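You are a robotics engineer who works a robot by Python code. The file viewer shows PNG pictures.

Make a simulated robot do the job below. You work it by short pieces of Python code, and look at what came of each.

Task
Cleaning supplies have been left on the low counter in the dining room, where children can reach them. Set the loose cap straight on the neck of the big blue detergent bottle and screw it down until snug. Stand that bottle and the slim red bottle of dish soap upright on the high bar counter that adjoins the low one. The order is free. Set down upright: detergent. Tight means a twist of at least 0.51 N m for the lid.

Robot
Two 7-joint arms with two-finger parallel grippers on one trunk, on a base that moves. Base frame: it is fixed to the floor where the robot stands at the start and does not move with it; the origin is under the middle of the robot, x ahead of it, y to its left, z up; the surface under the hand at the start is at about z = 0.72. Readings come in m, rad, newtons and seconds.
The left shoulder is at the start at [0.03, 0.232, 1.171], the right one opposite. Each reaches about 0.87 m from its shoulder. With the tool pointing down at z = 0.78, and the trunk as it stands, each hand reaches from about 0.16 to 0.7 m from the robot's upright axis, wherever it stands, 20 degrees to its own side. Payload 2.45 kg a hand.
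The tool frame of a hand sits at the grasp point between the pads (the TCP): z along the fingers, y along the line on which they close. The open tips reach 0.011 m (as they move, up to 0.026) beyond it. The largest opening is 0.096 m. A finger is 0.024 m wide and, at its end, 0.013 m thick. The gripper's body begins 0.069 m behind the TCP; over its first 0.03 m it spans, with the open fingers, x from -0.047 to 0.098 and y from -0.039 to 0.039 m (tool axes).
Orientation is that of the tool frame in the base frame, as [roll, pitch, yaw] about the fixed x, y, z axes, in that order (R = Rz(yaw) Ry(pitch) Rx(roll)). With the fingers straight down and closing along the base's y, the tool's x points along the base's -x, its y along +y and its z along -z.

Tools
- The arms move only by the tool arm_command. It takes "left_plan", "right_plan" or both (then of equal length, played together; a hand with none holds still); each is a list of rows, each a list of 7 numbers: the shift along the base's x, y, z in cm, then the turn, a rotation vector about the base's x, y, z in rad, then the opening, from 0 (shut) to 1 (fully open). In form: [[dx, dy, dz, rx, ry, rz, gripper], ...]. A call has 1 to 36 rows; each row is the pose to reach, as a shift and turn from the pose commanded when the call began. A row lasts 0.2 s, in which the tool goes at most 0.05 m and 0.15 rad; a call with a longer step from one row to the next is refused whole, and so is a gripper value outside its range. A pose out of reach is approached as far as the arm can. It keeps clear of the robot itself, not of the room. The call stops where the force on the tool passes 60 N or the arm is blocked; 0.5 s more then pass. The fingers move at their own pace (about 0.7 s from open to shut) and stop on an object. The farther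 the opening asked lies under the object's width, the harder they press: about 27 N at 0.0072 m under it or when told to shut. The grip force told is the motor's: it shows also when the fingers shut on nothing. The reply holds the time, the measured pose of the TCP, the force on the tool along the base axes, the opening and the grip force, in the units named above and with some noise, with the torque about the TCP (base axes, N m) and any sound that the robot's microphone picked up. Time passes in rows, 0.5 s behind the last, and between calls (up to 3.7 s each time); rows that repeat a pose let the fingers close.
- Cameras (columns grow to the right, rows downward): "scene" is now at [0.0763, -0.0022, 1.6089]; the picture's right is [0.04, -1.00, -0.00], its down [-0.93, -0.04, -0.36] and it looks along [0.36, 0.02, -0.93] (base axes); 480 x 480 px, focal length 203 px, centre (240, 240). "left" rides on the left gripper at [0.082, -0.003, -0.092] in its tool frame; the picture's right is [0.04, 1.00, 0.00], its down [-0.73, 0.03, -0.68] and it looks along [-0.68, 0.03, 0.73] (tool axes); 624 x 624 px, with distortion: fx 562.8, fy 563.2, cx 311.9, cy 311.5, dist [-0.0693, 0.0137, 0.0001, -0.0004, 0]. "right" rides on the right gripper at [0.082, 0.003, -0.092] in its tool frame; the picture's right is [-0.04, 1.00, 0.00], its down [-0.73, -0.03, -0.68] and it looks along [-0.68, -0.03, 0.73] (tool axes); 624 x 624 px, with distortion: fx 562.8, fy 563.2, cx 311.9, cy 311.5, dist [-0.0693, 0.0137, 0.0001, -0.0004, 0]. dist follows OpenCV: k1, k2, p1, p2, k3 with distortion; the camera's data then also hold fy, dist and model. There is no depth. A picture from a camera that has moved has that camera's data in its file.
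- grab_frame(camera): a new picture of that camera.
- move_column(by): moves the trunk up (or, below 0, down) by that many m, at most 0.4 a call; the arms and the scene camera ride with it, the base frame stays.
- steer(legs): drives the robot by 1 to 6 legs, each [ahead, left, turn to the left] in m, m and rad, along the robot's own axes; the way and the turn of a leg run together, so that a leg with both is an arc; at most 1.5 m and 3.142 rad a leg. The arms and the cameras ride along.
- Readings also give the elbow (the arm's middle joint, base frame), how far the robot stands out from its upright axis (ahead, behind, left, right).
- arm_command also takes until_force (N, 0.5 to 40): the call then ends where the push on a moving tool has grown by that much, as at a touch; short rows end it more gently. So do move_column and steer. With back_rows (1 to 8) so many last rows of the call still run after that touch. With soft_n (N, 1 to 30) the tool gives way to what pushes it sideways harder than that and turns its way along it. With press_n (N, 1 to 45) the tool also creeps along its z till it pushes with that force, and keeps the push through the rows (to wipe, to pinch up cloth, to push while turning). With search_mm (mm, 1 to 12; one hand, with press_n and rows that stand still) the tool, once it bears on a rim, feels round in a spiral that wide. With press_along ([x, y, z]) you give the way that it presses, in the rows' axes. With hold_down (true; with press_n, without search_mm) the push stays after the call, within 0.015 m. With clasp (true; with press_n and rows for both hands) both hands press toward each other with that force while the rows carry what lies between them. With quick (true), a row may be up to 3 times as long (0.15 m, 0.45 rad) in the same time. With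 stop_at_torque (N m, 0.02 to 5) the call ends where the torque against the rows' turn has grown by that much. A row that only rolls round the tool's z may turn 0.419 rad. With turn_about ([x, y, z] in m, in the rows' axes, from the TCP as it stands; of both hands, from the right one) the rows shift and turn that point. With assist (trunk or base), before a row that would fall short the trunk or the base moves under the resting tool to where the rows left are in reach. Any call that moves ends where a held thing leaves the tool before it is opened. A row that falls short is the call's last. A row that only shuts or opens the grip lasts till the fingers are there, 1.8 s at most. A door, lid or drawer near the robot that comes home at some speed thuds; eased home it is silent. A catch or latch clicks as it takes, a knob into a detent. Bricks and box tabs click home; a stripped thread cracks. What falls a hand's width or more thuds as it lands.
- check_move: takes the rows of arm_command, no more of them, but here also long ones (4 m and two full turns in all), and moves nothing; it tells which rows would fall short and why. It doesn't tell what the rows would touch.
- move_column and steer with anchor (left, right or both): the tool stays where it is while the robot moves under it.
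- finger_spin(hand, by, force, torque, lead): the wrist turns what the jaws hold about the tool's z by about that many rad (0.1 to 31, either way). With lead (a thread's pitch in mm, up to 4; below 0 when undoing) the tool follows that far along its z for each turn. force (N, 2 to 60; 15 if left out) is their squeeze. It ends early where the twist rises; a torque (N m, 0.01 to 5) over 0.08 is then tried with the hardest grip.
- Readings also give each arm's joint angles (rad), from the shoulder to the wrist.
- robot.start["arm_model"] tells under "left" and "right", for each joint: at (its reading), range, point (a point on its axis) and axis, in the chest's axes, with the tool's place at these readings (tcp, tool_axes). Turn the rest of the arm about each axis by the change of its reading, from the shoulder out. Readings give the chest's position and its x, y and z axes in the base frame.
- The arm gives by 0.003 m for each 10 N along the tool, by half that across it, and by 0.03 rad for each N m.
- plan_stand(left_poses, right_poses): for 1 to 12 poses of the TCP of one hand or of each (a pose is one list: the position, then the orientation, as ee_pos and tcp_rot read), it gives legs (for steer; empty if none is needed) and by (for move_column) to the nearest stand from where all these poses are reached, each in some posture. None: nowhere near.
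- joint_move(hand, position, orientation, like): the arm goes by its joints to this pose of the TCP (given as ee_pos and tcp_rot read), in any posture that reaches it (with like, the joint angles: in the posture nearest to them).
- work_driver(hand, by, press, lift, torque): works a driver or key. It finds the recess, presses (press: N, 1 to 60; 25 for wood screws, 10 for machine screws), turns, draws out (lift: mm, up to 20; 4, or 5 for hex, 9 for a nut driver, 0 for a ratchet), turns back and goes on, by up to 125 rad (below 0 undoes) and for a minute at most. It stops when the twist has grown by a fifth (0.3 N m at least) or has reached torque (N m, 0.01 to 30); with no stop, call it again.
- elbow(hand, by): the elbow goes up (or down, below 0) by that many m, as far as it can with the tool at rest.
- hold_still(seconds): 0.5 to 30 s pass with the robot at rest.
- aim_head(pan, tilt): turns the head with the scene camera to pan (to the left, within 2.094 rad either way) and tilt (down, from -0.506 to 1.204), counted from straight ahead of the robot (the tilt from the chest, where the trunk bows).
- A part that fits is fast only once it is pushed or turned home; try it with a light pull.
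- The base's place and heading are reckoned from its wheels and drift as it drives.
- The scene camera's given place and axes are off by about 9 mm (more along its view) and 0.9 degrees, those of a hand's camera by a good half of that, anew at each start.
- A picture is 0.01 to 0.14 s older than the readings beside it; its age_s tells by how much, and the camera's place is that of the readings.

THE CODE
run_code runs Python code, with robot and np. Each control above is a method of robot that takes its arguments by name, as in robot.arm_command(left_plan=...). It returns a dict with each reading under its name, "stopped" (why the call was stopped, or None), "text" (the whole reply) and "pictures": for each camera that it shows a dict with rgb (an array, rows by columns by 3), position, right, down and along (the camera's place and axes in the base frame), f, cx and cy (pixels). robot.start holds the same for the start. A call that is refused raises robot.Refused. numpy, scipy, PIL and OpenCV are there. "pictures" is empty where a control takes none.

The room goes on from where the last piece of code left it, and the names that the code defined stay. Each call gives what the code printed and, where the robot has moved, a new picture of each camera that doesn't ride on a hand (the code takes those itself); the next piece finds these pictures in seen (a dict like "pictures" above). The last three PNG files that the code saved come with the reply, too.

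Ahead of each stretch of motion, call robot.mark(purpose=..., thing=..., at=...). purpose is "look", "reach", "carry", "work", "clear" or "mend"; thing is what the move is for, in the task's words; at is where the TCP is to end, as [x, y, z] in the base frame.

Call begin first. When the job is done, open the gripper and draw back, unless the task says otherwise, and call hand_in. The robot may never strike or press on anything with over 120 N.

Request:
begin()

```text
The code runs in /workdir/runs/start0.
clock: 0.0
left_ee_pos: [0.4439, -0.0884, 1.1723]
left_tcp_rot: [3.139, -0.002, 3.14]
left_contact_force: [0.3, 0.6, -0.6]
left_ft_torque: [0.0, 0.0, -0.02]
left_width: 0.0959
left_grasp_force: 0.0
left_joint angles: [1.796, -0.04, -1.148, 1.316, 1.646, -2.012, 1.41]
left_elbow: [0.365, 0.1926, 1.2447]
right_ee_pos: [0.3351, -0.4015, 1.1775]
right_tcp_rot: [3.14, 0.0, 3.141]
right_contact_force: [-1.2, -0.7, 0.0]
right_ft_torque: [-0.01, 0.0, -0.02]
right_width: 0.0956
right_grasp_force: 0.0
right_joint angles: [0.14, 2.077, 0.264, 2.011, 2.178, -1.649, 0.51]
right_elbow: [0.0434, -0.5277, 1.3498]
trunk travel left (down, up): [-0.338, 0.228]
robot x, y, heading: [-0.0041, -0.0008, -0.0]
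stands out: [0.491, 0.277, 0.291, 0.614]
chest position: [0.0143, -0.0039, 1.1698]
chest axes: [[0.9987, 0.0002, -0.0511], [0.0, 1.0, 0.0031], [0.0511, -0.0031, 0.9987]]
head pan, tilt: [0.044, 1.201]
at 0 s; pictures: scene
```

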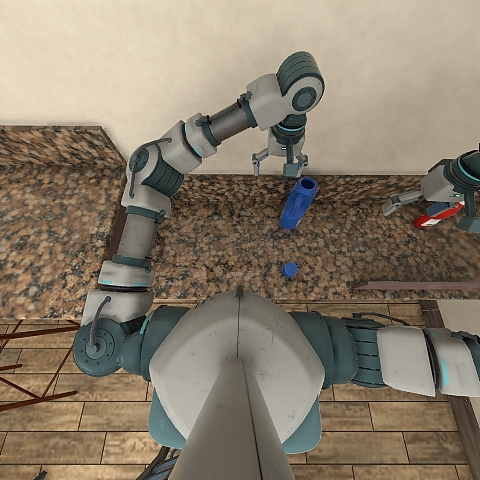

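```python
from PIL import Image
import cv2, json
print(robot.start.keys())
for k,v in robot.start.items():
    if k not in('pictures',): print(k, v)
def save(p,name,scale=1):
    im=Image.fromarray(p['rgb'])
    if scale!=1: im=im.resize((int(im.width*scale),int(im.height*scale)),Image.LANCZOS)
    im.save(name)
P={}
for c in ['scene','left','right']:
    r=robot.grab_frame(camera=c)
    p=r['pictures'][c]; P[c]=p
    print({k:v for k,v in p.items() if k!='rgb'})
    save(p,c+'.png',2.5 if c=='scene' else 1.5)
```

```text
dict_keys(['stopped', 'text', 'clock', 'left_ee_pos', 'left_tcp_rot', 'left_contact_force', 'left_ft_torque', 'left_width', 'left_grasp_force', 'left_joint angles', 'left_elbow', 'right_ee_pos', 'right_tcp_rot', 'right_contact_force', 'right_ft_torque', 'right_width', 'right_grasp_force', 'right_joint angles', 'right_elbow', 'trunk travel left (down, up)', 'robot x, y, heading', 'stands out', 'chest position', 'chest axes', 'head pan, tilt', 'pictures', 'arm_model'])
stopped None
text clock: 0.0
left_ee_pos: [0.4439, -0.0884, 1.1723]
left_tcp_rot: [3.139, -0.002, 3.14]
left_contact_force: [0.3, 0.6, -0.6]
left_ft_torque: [0.0, 0.0, -0.02]
left_width: 0.0959
left_grasp_force: 0.0
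left_joint angles: [1.796, -0.04, -1.148, 1.316, 1.646, -2.012, 1.41]
left_elbow: [0.365, 0.1926, 1.2447]
right_ee_pos: [0.3351, -0.4015, 1.1775]
right_tcp_rot: [3.14, 0.0, 3.141]
right_contact_force: [-1.2, -0.7, 0.0]
right_ft_torque: [-0.01, 0.0, -0.02]
right_width: 0.0956
right_grasp_force: 0.0
right_joint angles: [0.14, 2.077, 0.264, 2.011, 2.178, -1.649, 0.51]
right_elbow: [0.0434, -0.5277, 1.3498]
trunk travel left (down, up): [-0.338, 0.228]
robot x, y, heading: [-0.0041, -0.0008, -0.0]
stands out: [0.491, 0.277, 0.291, 0.614]
chest position: [0.0143, -0.0039, 1.1698]
chest axes: [[0.9987, 0.0002, -0.0511], [0.0, 1.0, 0.0031], [0.0511, -0.0031, 0.9987]]
head pan, tilt: [0.044, 1.201]
clock 0.0
left_ee_pos [0.4439, -0.0884, 1.1723]
left_tcp_rot [3.139, -0.002, 3.14]
left_contact_force [0.3, 0.6, -0.6]
left_ft_torque [0.0, 0.0, -0.02]
left_width 0.0959
left_grasp_force 0.0
left_joint angles [1.796, -0.04, -1.148, 1.316, 1.646, -2.012, 1.41]
left_elbow [0.365, 0.1926, 1.2447]
right_ee_pos [0.3351, -0.4015, 1.1775]
right_tcp_rot [3.14, 0.0, 3.141]
right_contact_force [-1.2, -0.7, 0.0]
right_ft_torque [-0.01, 0.0, -0.02]
right_width 0.0956
right_grasp_force 0.0
right_joint angles [0.14, 2.077, 0.264, 2.011, 2.178, -1.649, 0.51]
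right_elbow [0.0434, -0.5277, 1.3498]
trunk travel left (down, up) [-0.338, 0.228]
robot x, y, heading [-0.0041, -0.0008, -0.0]
stands out [0.491, 0.277, 0.291, 0.614]
chest position [0.0143, -0.0039, 1.1698]
chest axes [[0.9987, 0.0002, -0.0511], [0.0, 1.0, 0.0031], [0.0511, -0.0031, 0.9987]]
head pan, tilt [0.044, 1.201]
arm_model {'left': {'at': [1.79542, -0.04049, -1.1479, 1.31511, 1.64567, -2.01219, 1.41058], 'range': [[-1.15192, 2.96706], [-0.40143, 2.56563], [-2.56563, 2.56563], [0.03491, 2.51327], [-2.86234, 2.86234], [-2.00713, 2.00713], [-3.00197, 3.00197]], 'point': [[0.016, 0.165, 0.0006], [0.016, 0.236, 0.0004], [0.1162, 0.2319, 0.0237], [0.3461, 0.1946, 0.0899], [0.3881, 0.1102, 0.138], [0.4143, -0.0817, 0.2325], [0.4172, -0.0819, 0.1776]], 'axis': [[-0.0002, -1.0, 0.0031], [-0.226, 0.003, 0.9741], [-0.9733, 0.0399, -0.226], [0.1899, -0.4128, -0.8908], [-0.1215, 0.8904, -0.4386], [-0.9857, -0.1601, -0.052], [-0.0535, 0.0048, 0.9986]], 'slides': [False, False, False, False, False, False, False], 'tcp': [0.4253, -0.0827, 0.0262], 'tool_axes': [[-0.9986, -0.0007, -0.0535], [-0.0004, 1.0, -0.0049], [0.0535, -0.0048, -0.9986]]}, 'right': {'at': [0.13963, 2.07677, 0.26285, 2.01027, 2.17765, -1.64951, 0.50876], 'range': [[-1.15192, 2.96706], [-0.40143, 2.56563], [-2.56563, 2.56563], [0.03491, 2.51327], [-2.86234, 2.86234], [-2.00713, 2.00713], [-3.00197, 3.00197]], 'point': [[0.0159, -0.1578, 0.0016], [0.0159, -0.2288, 0.0018], [0.0088, -0.3187, 0.0515], [0.0203, -0.5246, 0.1784], [0.118, -0.4977, 0.2088], [0.3044, -0.3929, 0.2352], [0.3073, -0.3932, 0.1802]], 'axis': [[-0.0002, -1.0, 0.0031], [-0.9898, -0.0003, -0.1424], [-0.0692, -0.8732, 0.4823], [-0.3775, 0.4705, 0.7976], [0.8651, 0.4864, 0.1225], [0.4866, -0.8731, 0.0303], [0.0533, -0.0049, -0.9986]], 'slides':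 [False, False, False, False, False, False, False], 'tcp': [0.3154, -0.394, 0.0289], 'tool_axes': [[-0.9986, -0.0004, -0.0533], [-0.0002, 1.0, -0.0049], [0.0533, -0.0049, -0.9986]]}}
{'position': array([ 0.0763, -0.0022,  1.6089]), 'right': array([ 0.0439, -0.999 , -0.0032]), 'down': array([-0.9324, -0.0398, -0.3593]), 'along': array([ 0.3589,  0.0188, -0.9332]), 'f': 202.6, 'cx': 240.0, 'cy': 240.0, 'age_s': 0.124}
{'position': array([ 0.3604, -0.0932,  1.2634]), 'right': array([-3.980e-02,  9.992e-01,  7.000e-04]), 'down': array([0.7337, 0.0287, 0.6788]), 'along': array([ 0.6783,  0.0276, -0.7343]), 'f': 562.8, 'cx': 311.9, 'cy': 311.5, 'fy': 563.2, 'dist': array([-0.0693,  0.0137,  0.0001, -0.0004,  0.    ]), 'model': 'radial', 'age_s': 0.099}
{'position': array([ 0.2525, -0.3976,  1.271 ]), 'right': array([3.850e-02, 9.992e-01, 1.000e-04]), 'down': array([ 0.7347, -0.0283,  0.6778]), 'along': array([ 0.6773, -0.0261, -0.7353]), 'f': 562.8, 'cx': 311.9, 'cy': 311.5, 'fy': 563.2, 'dist': array([-0.0693,  0.0137,  0.0001, -0.0004,  0.    ]), 'model': 'radial', 'age_s': 0.104}
at 0 s; pictures: scene.png, left.png, right.png
```

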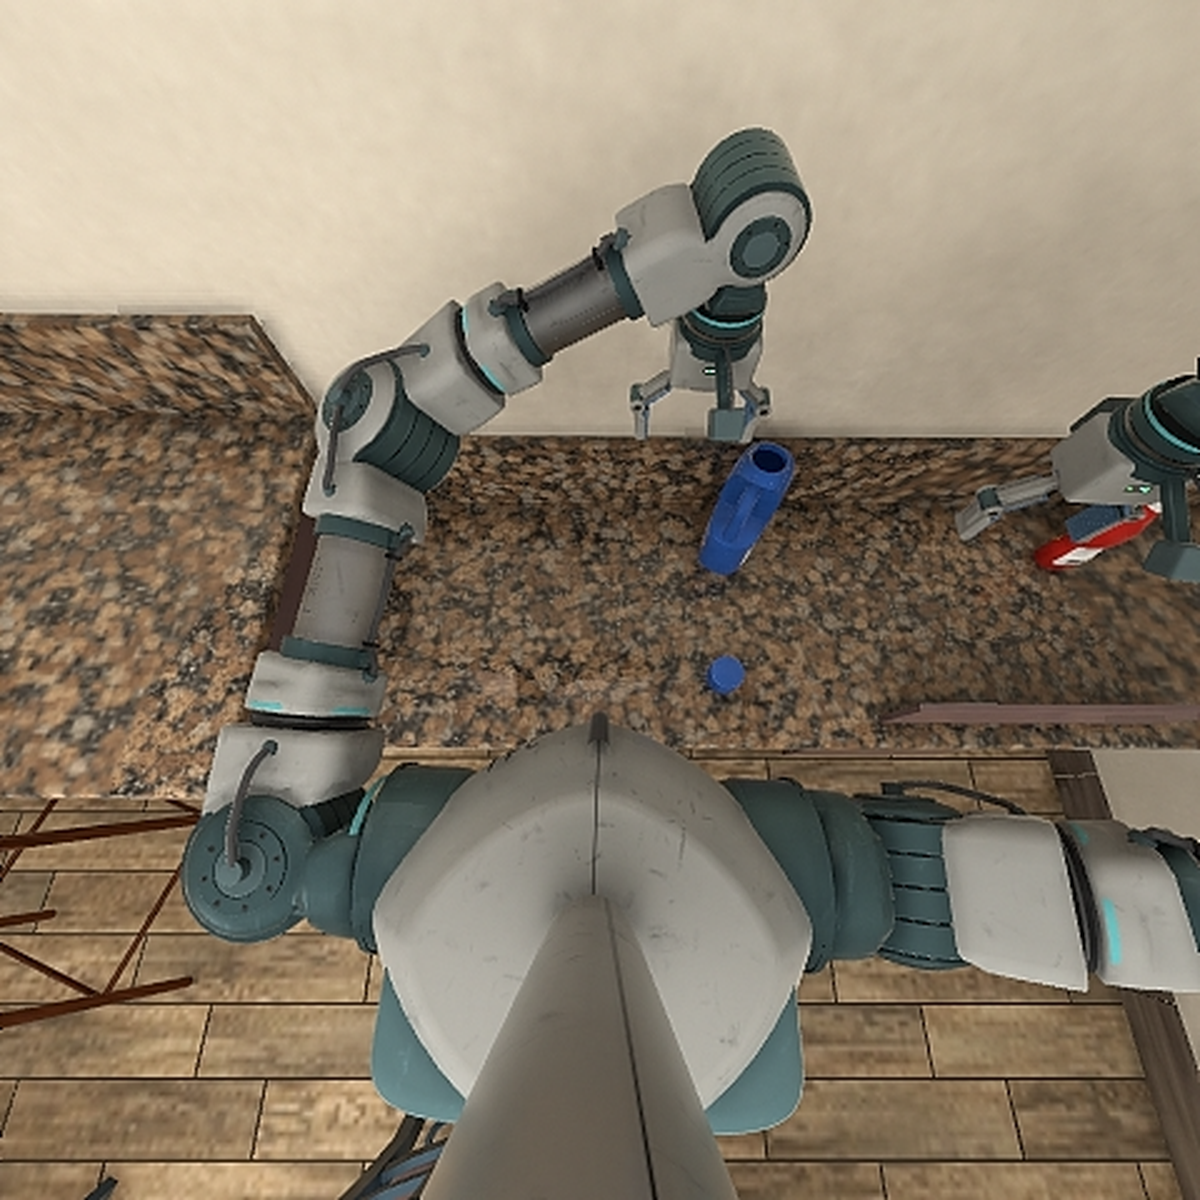

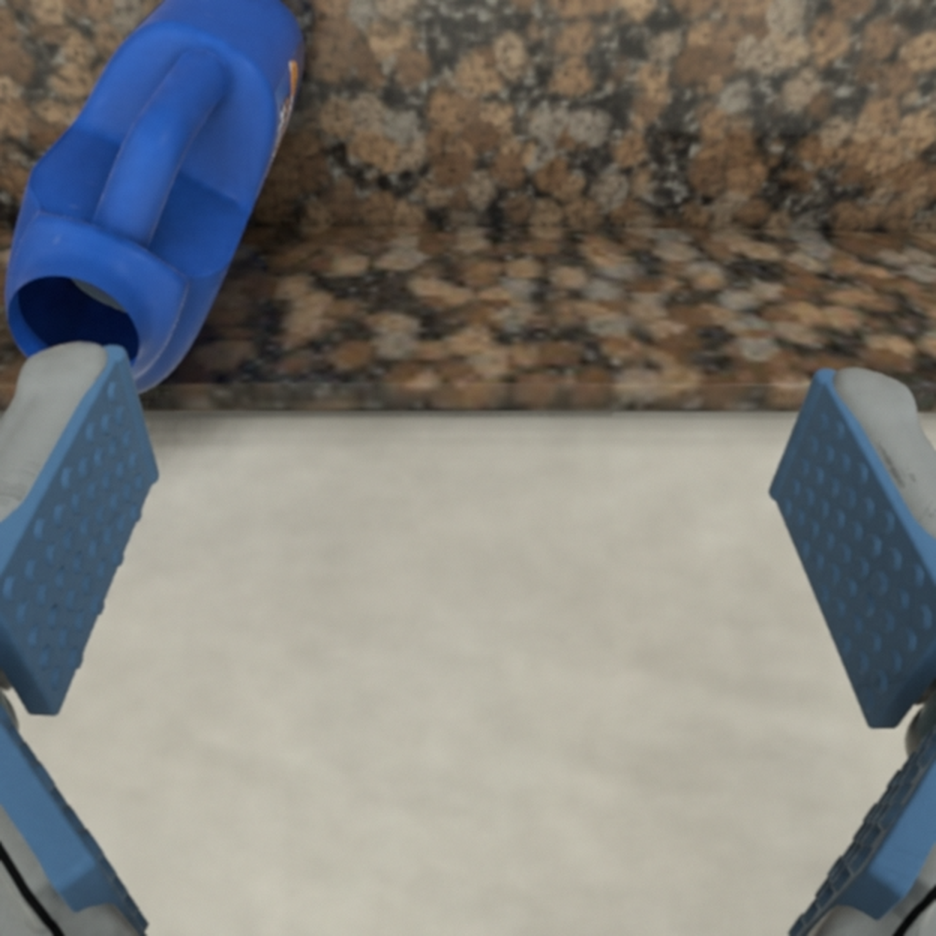

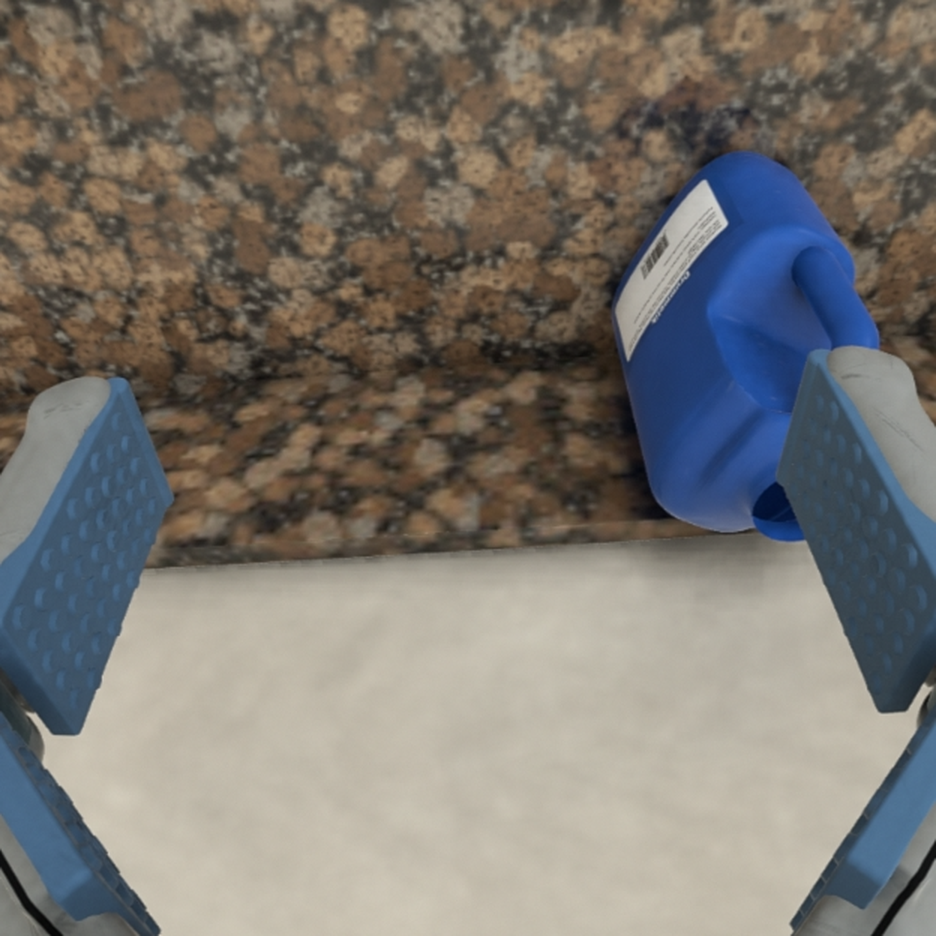

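```python
from scipy.spatial.transform import Rotation as Rot
def ray(p,u,v):
    if 'dist' in p:
        K=np.array([[p['f'],0,p['cx']],[0,p.get('fy',p['f']),p['cy']],[0,0,1]])
        x,y=cv2.undistortPoints(np.array([[[u,v]]],float),K,np.array(p['dist'],float))[0,0]
    else:
        x=(u-p['cx'])/p['f']; y=(v-p['cy'])/p['f']
    d=p['along']+x*p['right']+y*p['down']
    return np.array(p['position']),d/np.linalg.norm(d)
def atz(p,u,v,z):
    o,d=ray(p,u,v); return o+d*(z-o[2])/d[2]
def atx(p,u,v,x):
    o,d=ray(p,u,v); return o+d*(x-o[0])/d[0]
def proj(p,X):
    X=np.atleast_2d(np.array(X,float))-p['position']
    x=X@p['right']/(X@p['along']); y=X@p['down']/(X@p['along'])
    if 'dist' in p:
        k1,k2,p1,p2,k3=p['dist']; r2=x*x+y*y; s=1+k1*r2+k2*r2*r2+k3*r2**3
        x,y=x*s+2*p1*x*y+p2*(r2+2*x*x), y*s+p1*(r2+2*y*y)+2*p2*x*y
    return np.stack([p['cx']+p['f']*x,p['cy']+p.get('fy',p['f'])*y],1)
def tri(*obs):
    A=np.zeros((3,3));b=np.zeros(3);rs=[]
    for p,u,v in obs:
        o,d=ray(p,u,v);M=np.eye(3)-np.outer(d,d);A+=M;b+=M@o;rs.append((o,d))
    X=np.linalg.solve(A,b)
    return X,[round(float(np.linalg.norm(np.cross(X-o,d))),4) for o,d in rs]
def crop(p,name,u0,v0,u1,v1,s=6,step=10,marks=None,gain=1):
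    a=p['rgb'][v0:v1,u0:u1]
    a=np.clip(a.astype(float)*gain,0,255).astype(np.uint8)
    a=cv2.resize(a,None,fx=s,fy=s,interpolation=cv2.INTER_CUBIC).copy()
    for u in range((u0//step+1)*step,u1,step):
        x=int((u-u0+.5)*s); cv2.line(a,(x,0),(x,8),(255,255,0),1); cv2.putText(a,str(u),(x-12,20),0,0.38,(255,255,0),1)
    for v in range((v0//step+1)*step,v1,step):
        y=int((v-v0+.5)*s); cv2.line(a,(0,y),(8,y),(255,255,0),1); cv2.putText(a,str(v),(10,y+4),0,0.38,(255,255,0),1)
    if marks is not None:
        for (u,v) in marks: cv2.circle(a,(int((u-u0+.5)*s),int((v-v0+.5)*s)),1,(0,255,0),-1)
    Image.fromarray(a).save(name)
def avg(cam,n=5):
    ps=[robot.grab_frame(camera=cam)['pictures'][cam] for i in range(n)]
    p=dict(ps[-1]); p['rgb']=np.mean([q['rgb'].astype(float) for q in ps],0).round().astype(np.uint8)
    for k in ['position','right','down','along']: p[k]=np.mean([q[k] for q in ps],0)
    return p
P0={c:avg(c,6) for c in ['scene','left','right']}
print(robot.grab_frame(camera='scene')['text'])
crop(P0['scene'],'a.png',250,160,340,290,8)
crop(P0['scene'],'b.png',340,150,480,320,7)
crop(P0['scene'],'c.png',0,100,180,420,4,20)
```

```text
taken
at 0 s; pictures: a.png, b.png, c.png
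```

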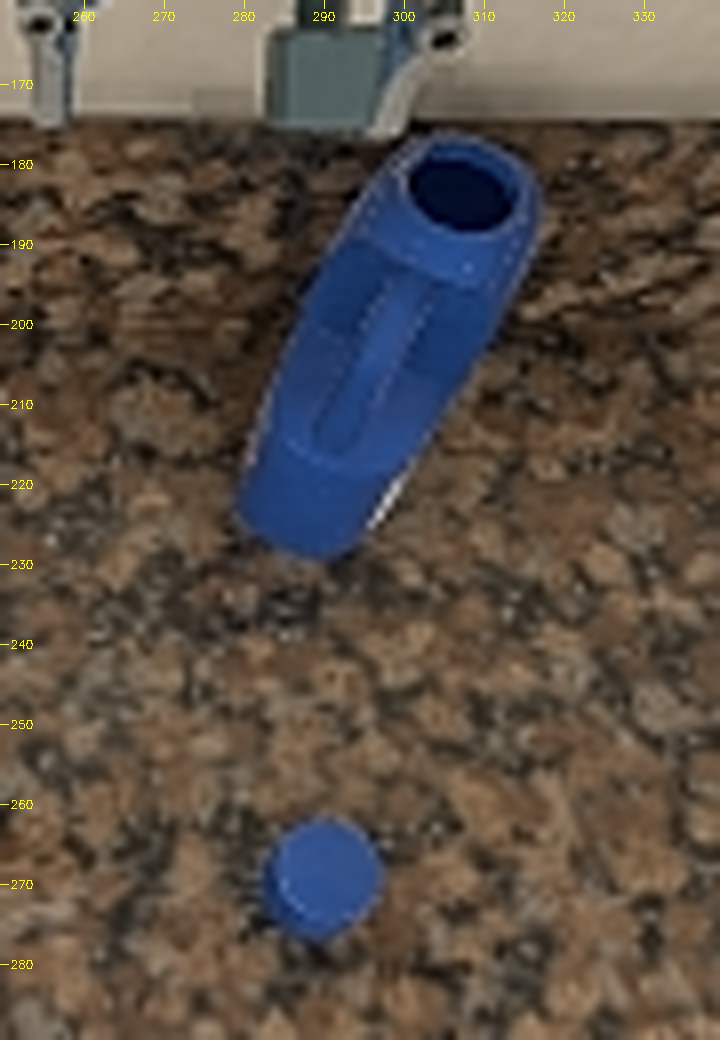

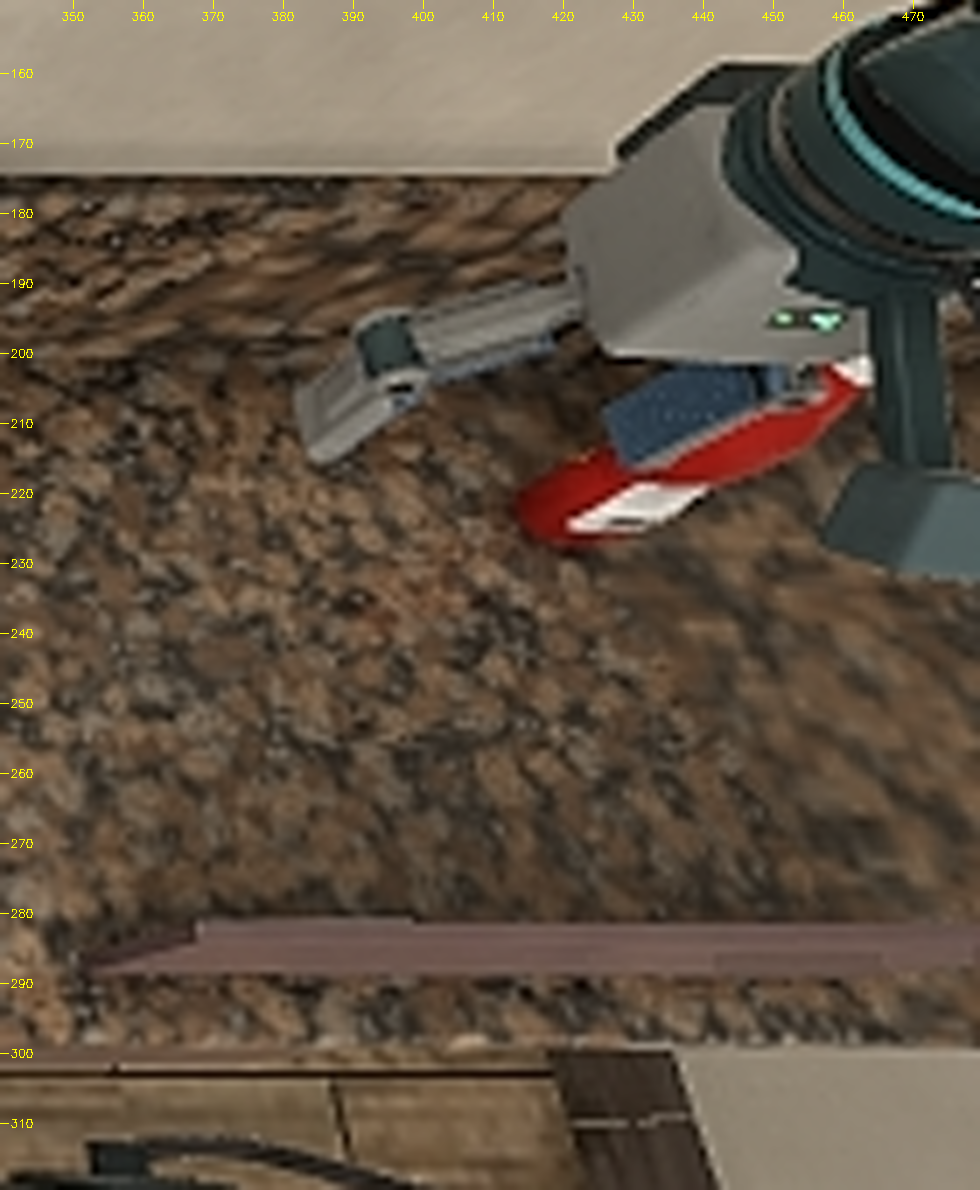

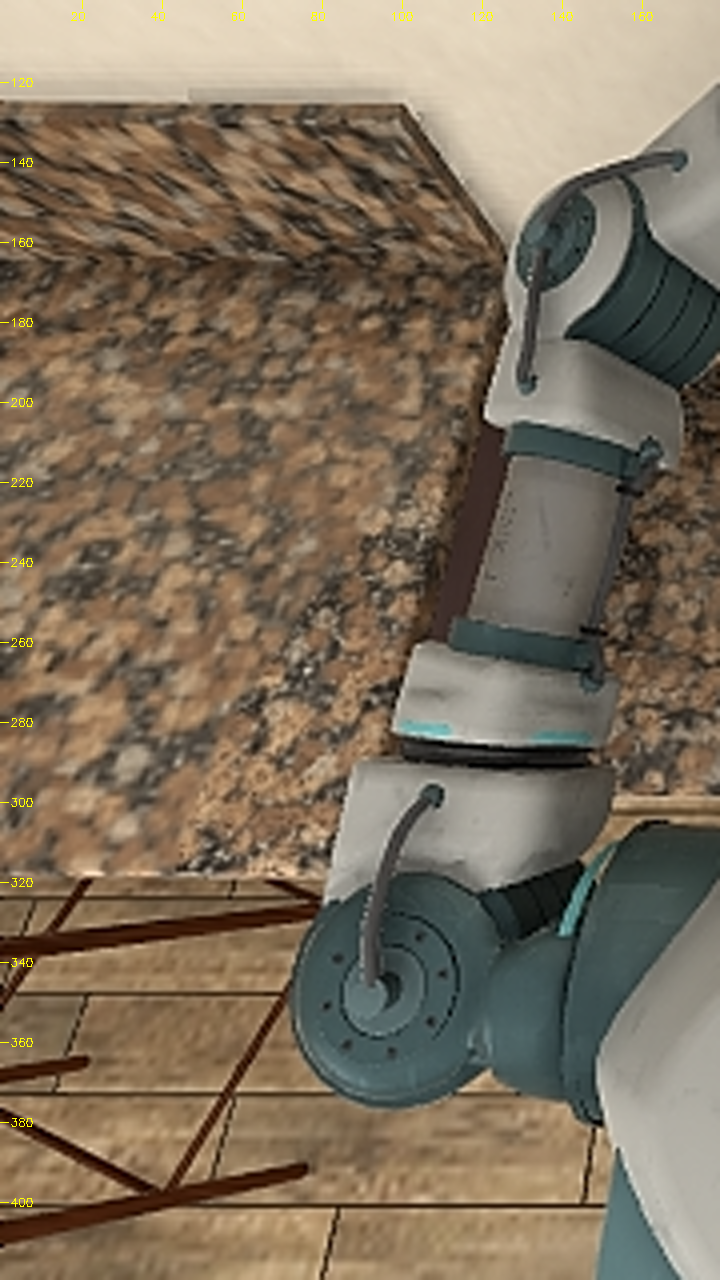

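```python
S,L,R=P0['scene'],P0['left'],P0['right']
crop(L,'a.png',0,0,240,300,4,20,gain=1.3)
crop(R,'b.png',384,80,624,380,4,20,gain=1.3)
print('neck',tri((S,307,183),(L,51,214)))
print('cap',atz(S,290.5,268.5,0.75), atz(S,284,268.5,0.75),atz(S,297.5,268.5,0.75))
print('low front edge',atz(S,160,299,0.72),atz(S,340,299,0.72),atz(S,479,299,0.72))
print('low back',atz(S,200,201,0.72),atz(S,340,201,0.72), atz(L,400,153,0.72),atz(R,200,252,0.72))
print('red base',atz(S,420,222,0.72))
print('blue base',atz(S,288,229,0.72),atz(R,495,102,0.72))
for x in (0.58,0.6,0.62): print(x,atx(S,100,126,x),atx(S,124,165,x),atx(S,10,166,x),atx(S,240,175,x))
```

```text
neck (array([ 0.49684324, -0.20090817,  1.0579675 ]), [0.0001, 0.0001])
cap [ 0.28452171 -0.20791663  0.75      ] [ 0.28331459 -0.17997445  0.75      ] [ 0.2858214  -0.23800169  0.75      ]
low front edge [0.13635972 0.342258   0.72      ] [ 0.16955055 -0.41772201  0.72      ] [ 0.19505728 -1.00175662  0.72      ]
low back [0.62165983 0.22810307 0.72      ] [ 0.65141834 -0.48138065  0.72      ] [0.63250306 0.01063933 0.72      ] [ 0.65643695 -0.54942922  0.72      ]
red base [ 0.54894868 -0.85285945  0.72      ]
blue base [ 0.48449175 -0.21189481  0.72      ] [ 0.48140144 -0.22236875  0.72      ]
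0.58 [0.58       0.42965863 1.17863807] [0.58       0.44703676 1.01659293] [0.58       0.9030032  0.98989544] [0.58       0.02196461 0.98281553]
0.6 [0.6        0.44680608 1.16155402] [0.6        0.46487423 0.99307468] [0.6        0.93894536 0.96531713] [0.6        0.02292409 0.95795611]
0.62 [0.62       0.46395354 1.14446996] [0.62       0.4827117  0.96955643] [0.62       0.97488752 0.94073883] [0.62       0.02388358 0.93309669]
at 0 s; pictures: a.png, b.png
```

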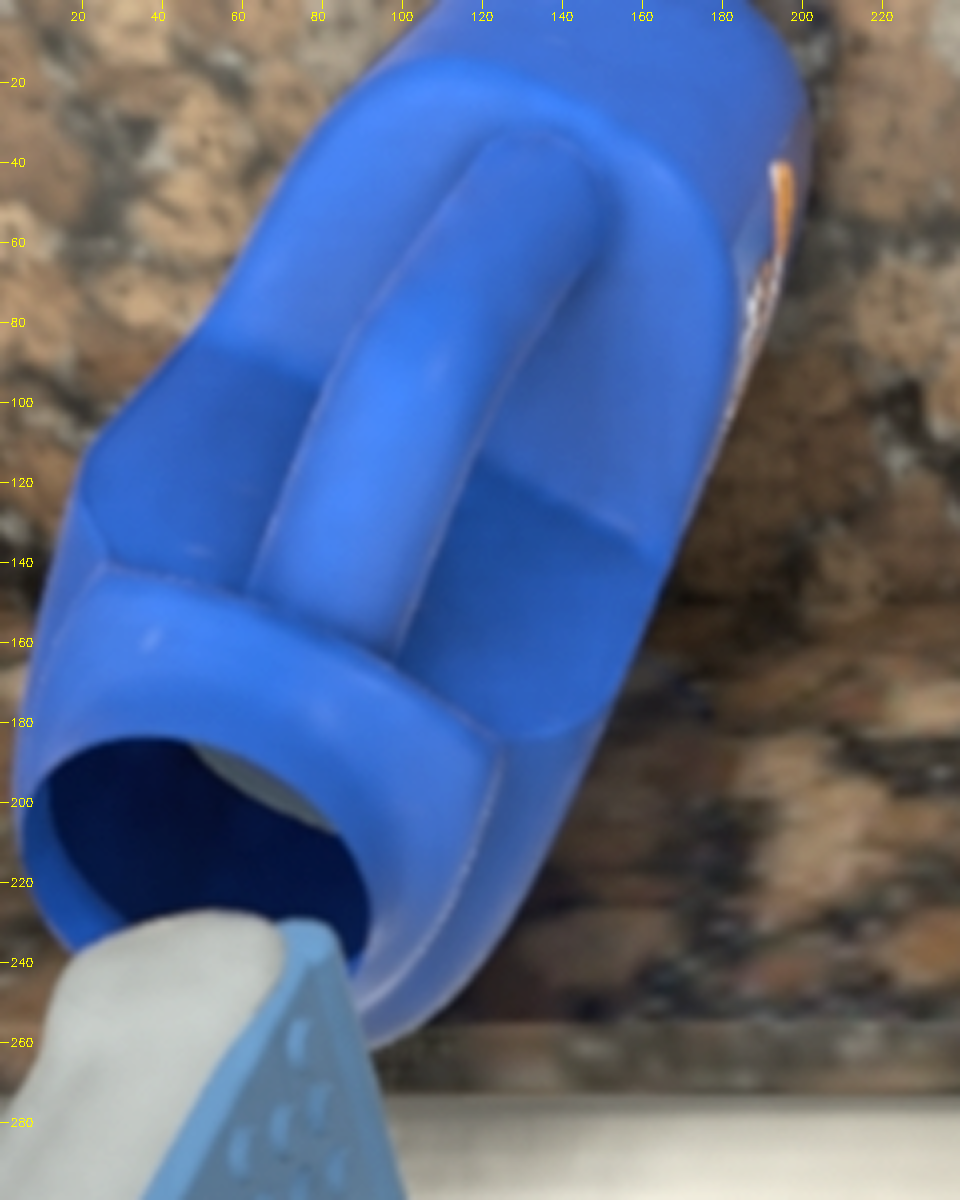

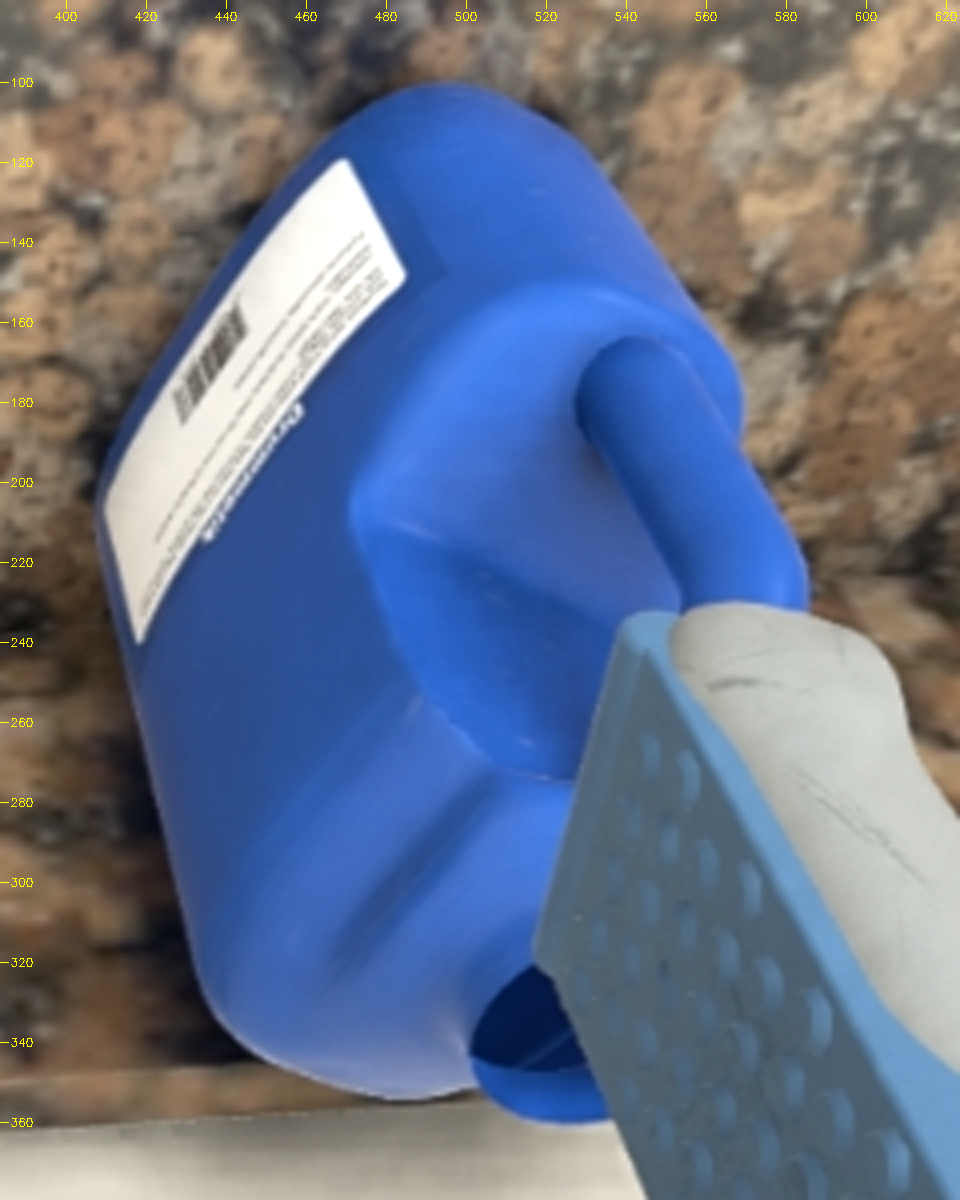

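```python
print('neck',tri((S,307,182.7),(L,48,217),(R,537,337)))
print('neck LR',tri((L,48,217),(R,537,337)))
print('handle foot',tri((L,131,33),(R,543,163),(S,291,216)))
print('notch corner right',tri((L,51,84),(R,472,210)))
robot.mark(purpose='look',thing='high bar counter',at=[0.4439,-0.0884,1.1723])
r=robot.aim_head(pan=1.1,tilt=0.85)
print(r['text'])
SL=avg('scene',4); save(SL,'a.png',2.5)
```

```text
neck (array([ 0.55583531, -0.23840848,  0.97759411]), [0.0092, 0.0078, 0.0019])
neck LR (array([ 0.54971583, -0.24320235,  0.98248961]), [0.0003, 0.0003])
handle foot (array([ 0.48767443, -0.20841547,  0.83991829]), [0.0087, 0.0021, 0.01])
notch corner right (array([ 0.51387338, -0.27249972,  0.86671518]), [0.0001, 0.0001])
clock: 1.7
left_ee_pos: [0.4435, -0.0882, 1.1724]
left_tcp_rot: [3.139, -0.002, 3.14]
left_contact_force: [0.3, 0.1, 0.1]
left_ft_torque: [0.04, 0.0, 0.03]
left_width: 0.0959
left_grasp_force: 0.1
left_joint angles: [1.796, -0.04, -1.148, 1.314, 1.646, -2.014, 1.412]
left_elbow: [0.365, 0.1926, 1.2447]
right_ee_pos: [0.3354, -0.4018, 1.1778]
right_tcp_rot: [3.14, 0.0, 3.141]
right_contact_force: [0.1, 0.3, 0.4]
right_ft_torque: [0.01, 0.05, 0.0]
right_width: 0.0956
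right_grasp_force: 0.2
right_joint angles: [0.138, 2.077, 0.264, 2.007, 2.178, -1.651, 0.506]
right_elbow: [0.0451, -0.5281, 1.3483]
trunk travel left (down, up): [-0.338, 0.228]
robot x, y, heading: [-0.0041, -0.0008, -0.0]
stands out: [0.491, 0.277, 0.291, 0.614]
chest position: [0.0142, -0.0038, 1.1698]
chest axes: [[0.9987, 0.0002, -0.0511], [0.0, 1.0, 0.003], [0.0511, -0.003, 0.9987]]
head pan, tilt: [1.1, 0.85]
at 2 s; pictures: scene, a.png
```

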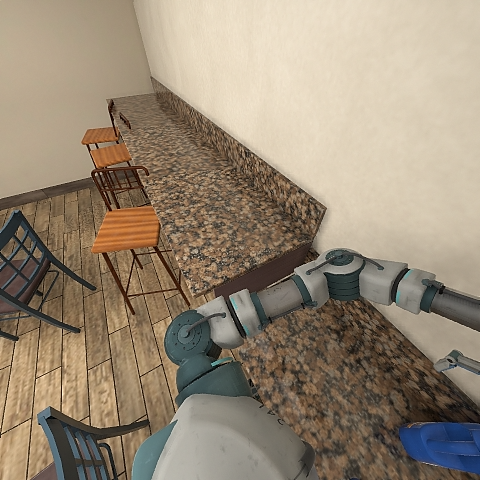

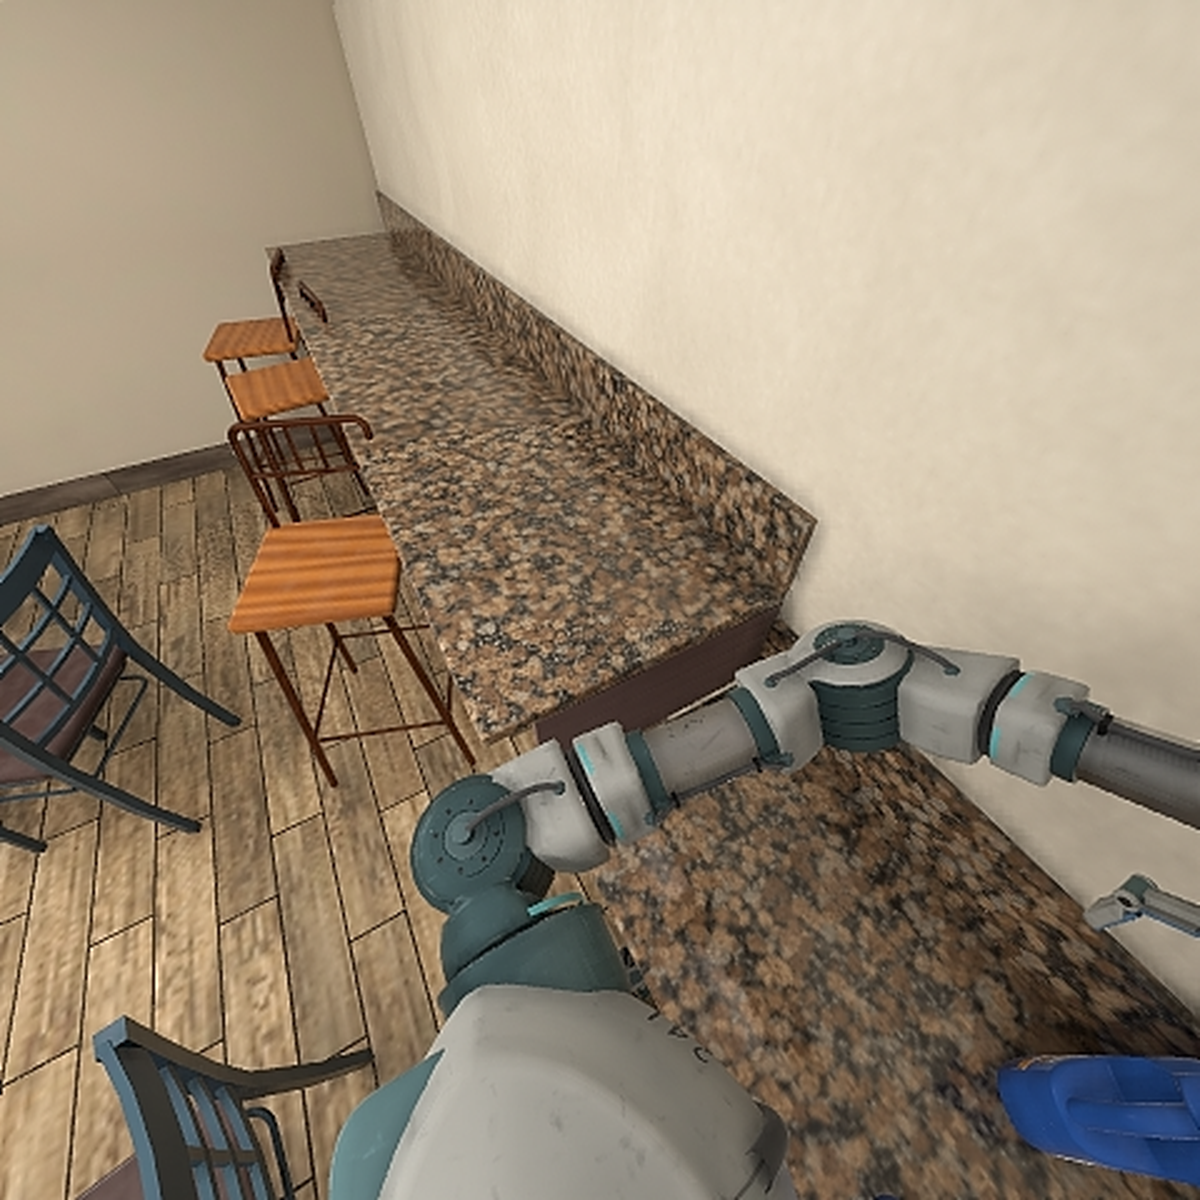

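```python
robot.mark(purpose='look',thing='slim red bottle of dish soap',at=[0.3351,-0.4015,1.1775])
r=robot.aim_head(pan=-1.1,tilt=0.95)
SR=avg('scene',6); save(SR,'a.png',2.5)
for p in (SL,SR): print({k:v for k,v in p.items() if k!='rgb'})
```

```text
{'position': array([0.0552, 0.0723, 1.6352]), 'right': array([ 0.8909, -0.4541, -0.0044]), 'down': array([-0.3433, -0.6673, -0.6609]), 'along': array([ 0.2972,  0.5903, -0.7504]), 'f': 202.6, 'cx': 240.0, 'cy': 240.0, 'age_s': 0.117}
{'position': array([ 0.0522, -0.0766,  1.6265]), 'right': array([-0.8914, -0.4531,  0.0016]), 'down': array([-0.3704,  0.7266, -0.5786]), 'along': array([ 0.261 , -0.5164, -0.8156]), 'f': 202.6, 'cx': 240.0, 'cy': 240.0, 'age_s': 0.111}
at 4 s; pictures: scene, a.png
```

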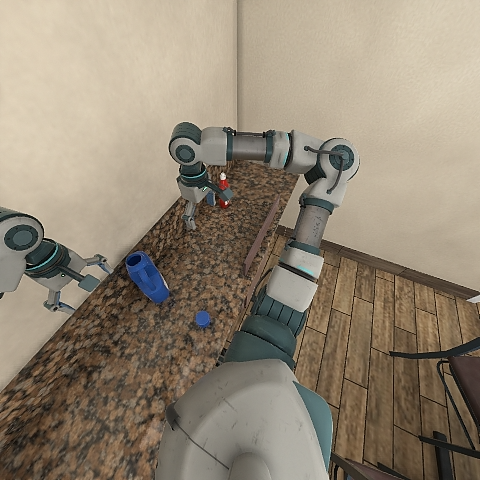

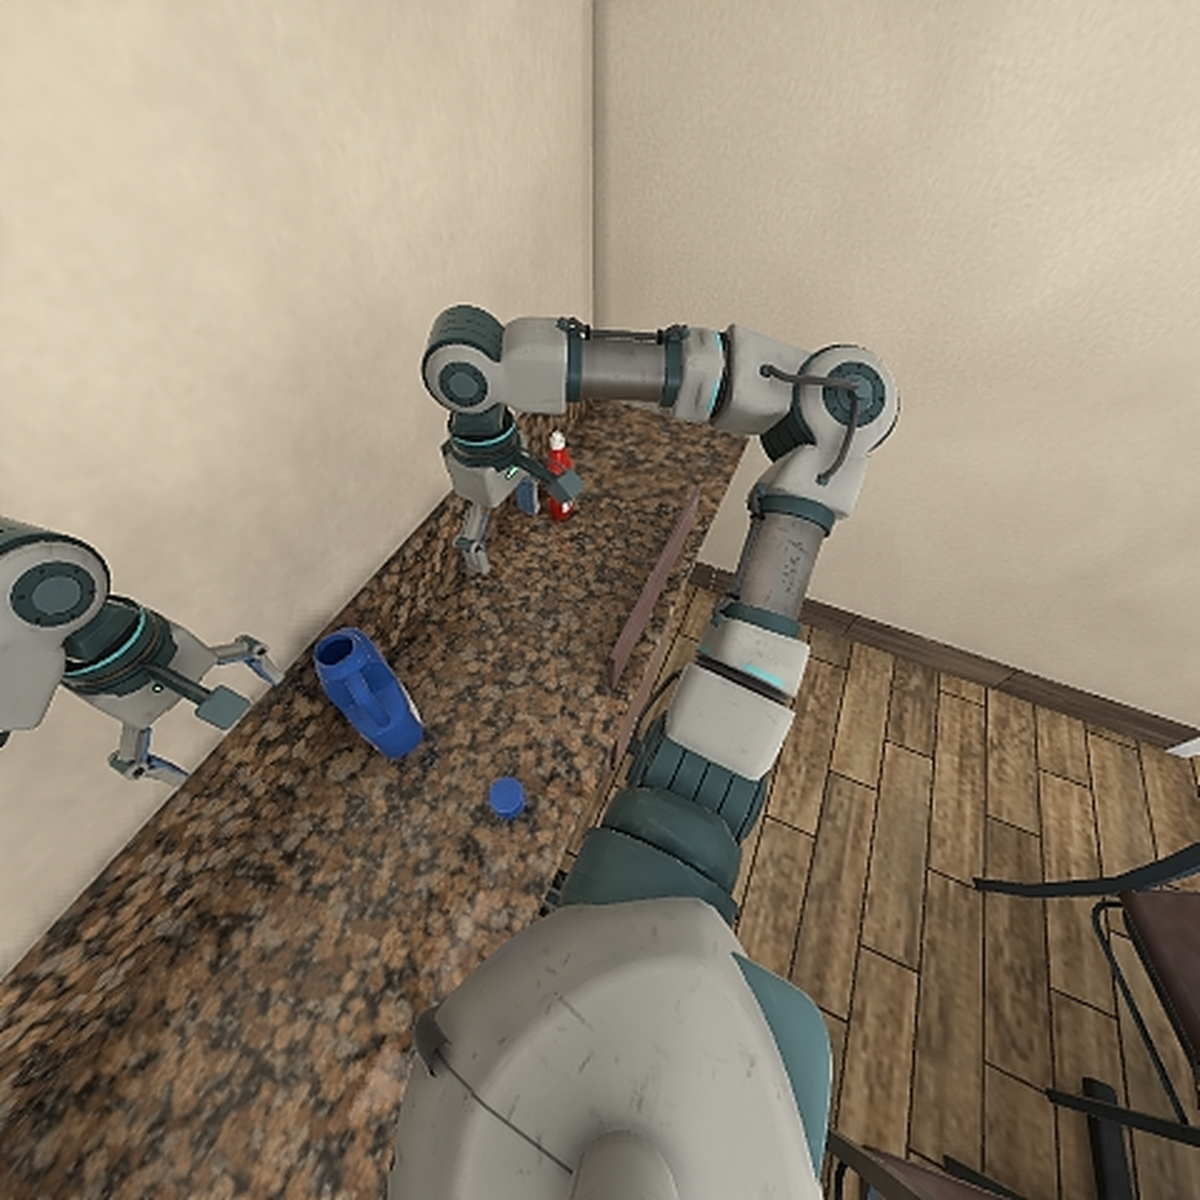

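```python
def ortho(p,z,x0,x1,y0,y1,res=0.003,grid=0.1):
    xs=np.arange(x1,x0,-res); ys=np.arange(y1,y0,-res)
    X,Y=np.meshgrid(xs,ys,indexing='ij')
    pts=np.stack([X.ravel(),Y.ravel(),np.full(X.size,z)],1)
    uv=proj(p,pts); bad=((pts-p['position'])@p['along'])<0.05; uv[bad]=-10
    im=cv2.remap(p['rgb'],uv[:,0].reshape(X.shape).astype(np.float32),uv[:,1].reshape(X.shape).astype(np.float32),cv2.INTER_CUBIC).copy()
    for x in np.arange(np.ceil(x0/grid)*grid,x1,grid):
        i=int((x1-x)/res); cv2.putText(im,'%.2f'%x,(0,i+4),0,0.35,(255,255,0),1)
        for y in np.arange(np.ceil(y0/grid)*grid,y1,grid):
            j=int((y1-y)/res); cv2.circle(im,(j,i),1,(0,255,0),-1)
    for y in np.arange(np.ceil(y0/grid)*grid,y1,grid):
        j=int((y1-y)/res); cv2.putText(im,'%.2f'%y,(j-14,10),0,0.35,(255,255,0),1)
    return im
a=ortho(SL,0,-1.0,0.8,0,1.6,0.003,0.2); b=ortho(SR,0,-1.0,0.8,-1.6,0,0.003,0.2)
Image.fromarray(np.vstack([np.hstack([a,b])[:,:1066],ortho(S,0,-1.0,0.8,-1.6,1.6,0.003,0.2)[:,:1066]])).save('a.png')
crop(SR,'b.png',180,160,300,290,8)
crop(SR,'c.png',115,240,225,340,9)
```

```text
at 4 s; pictures: a.png, b.png, c.png
```

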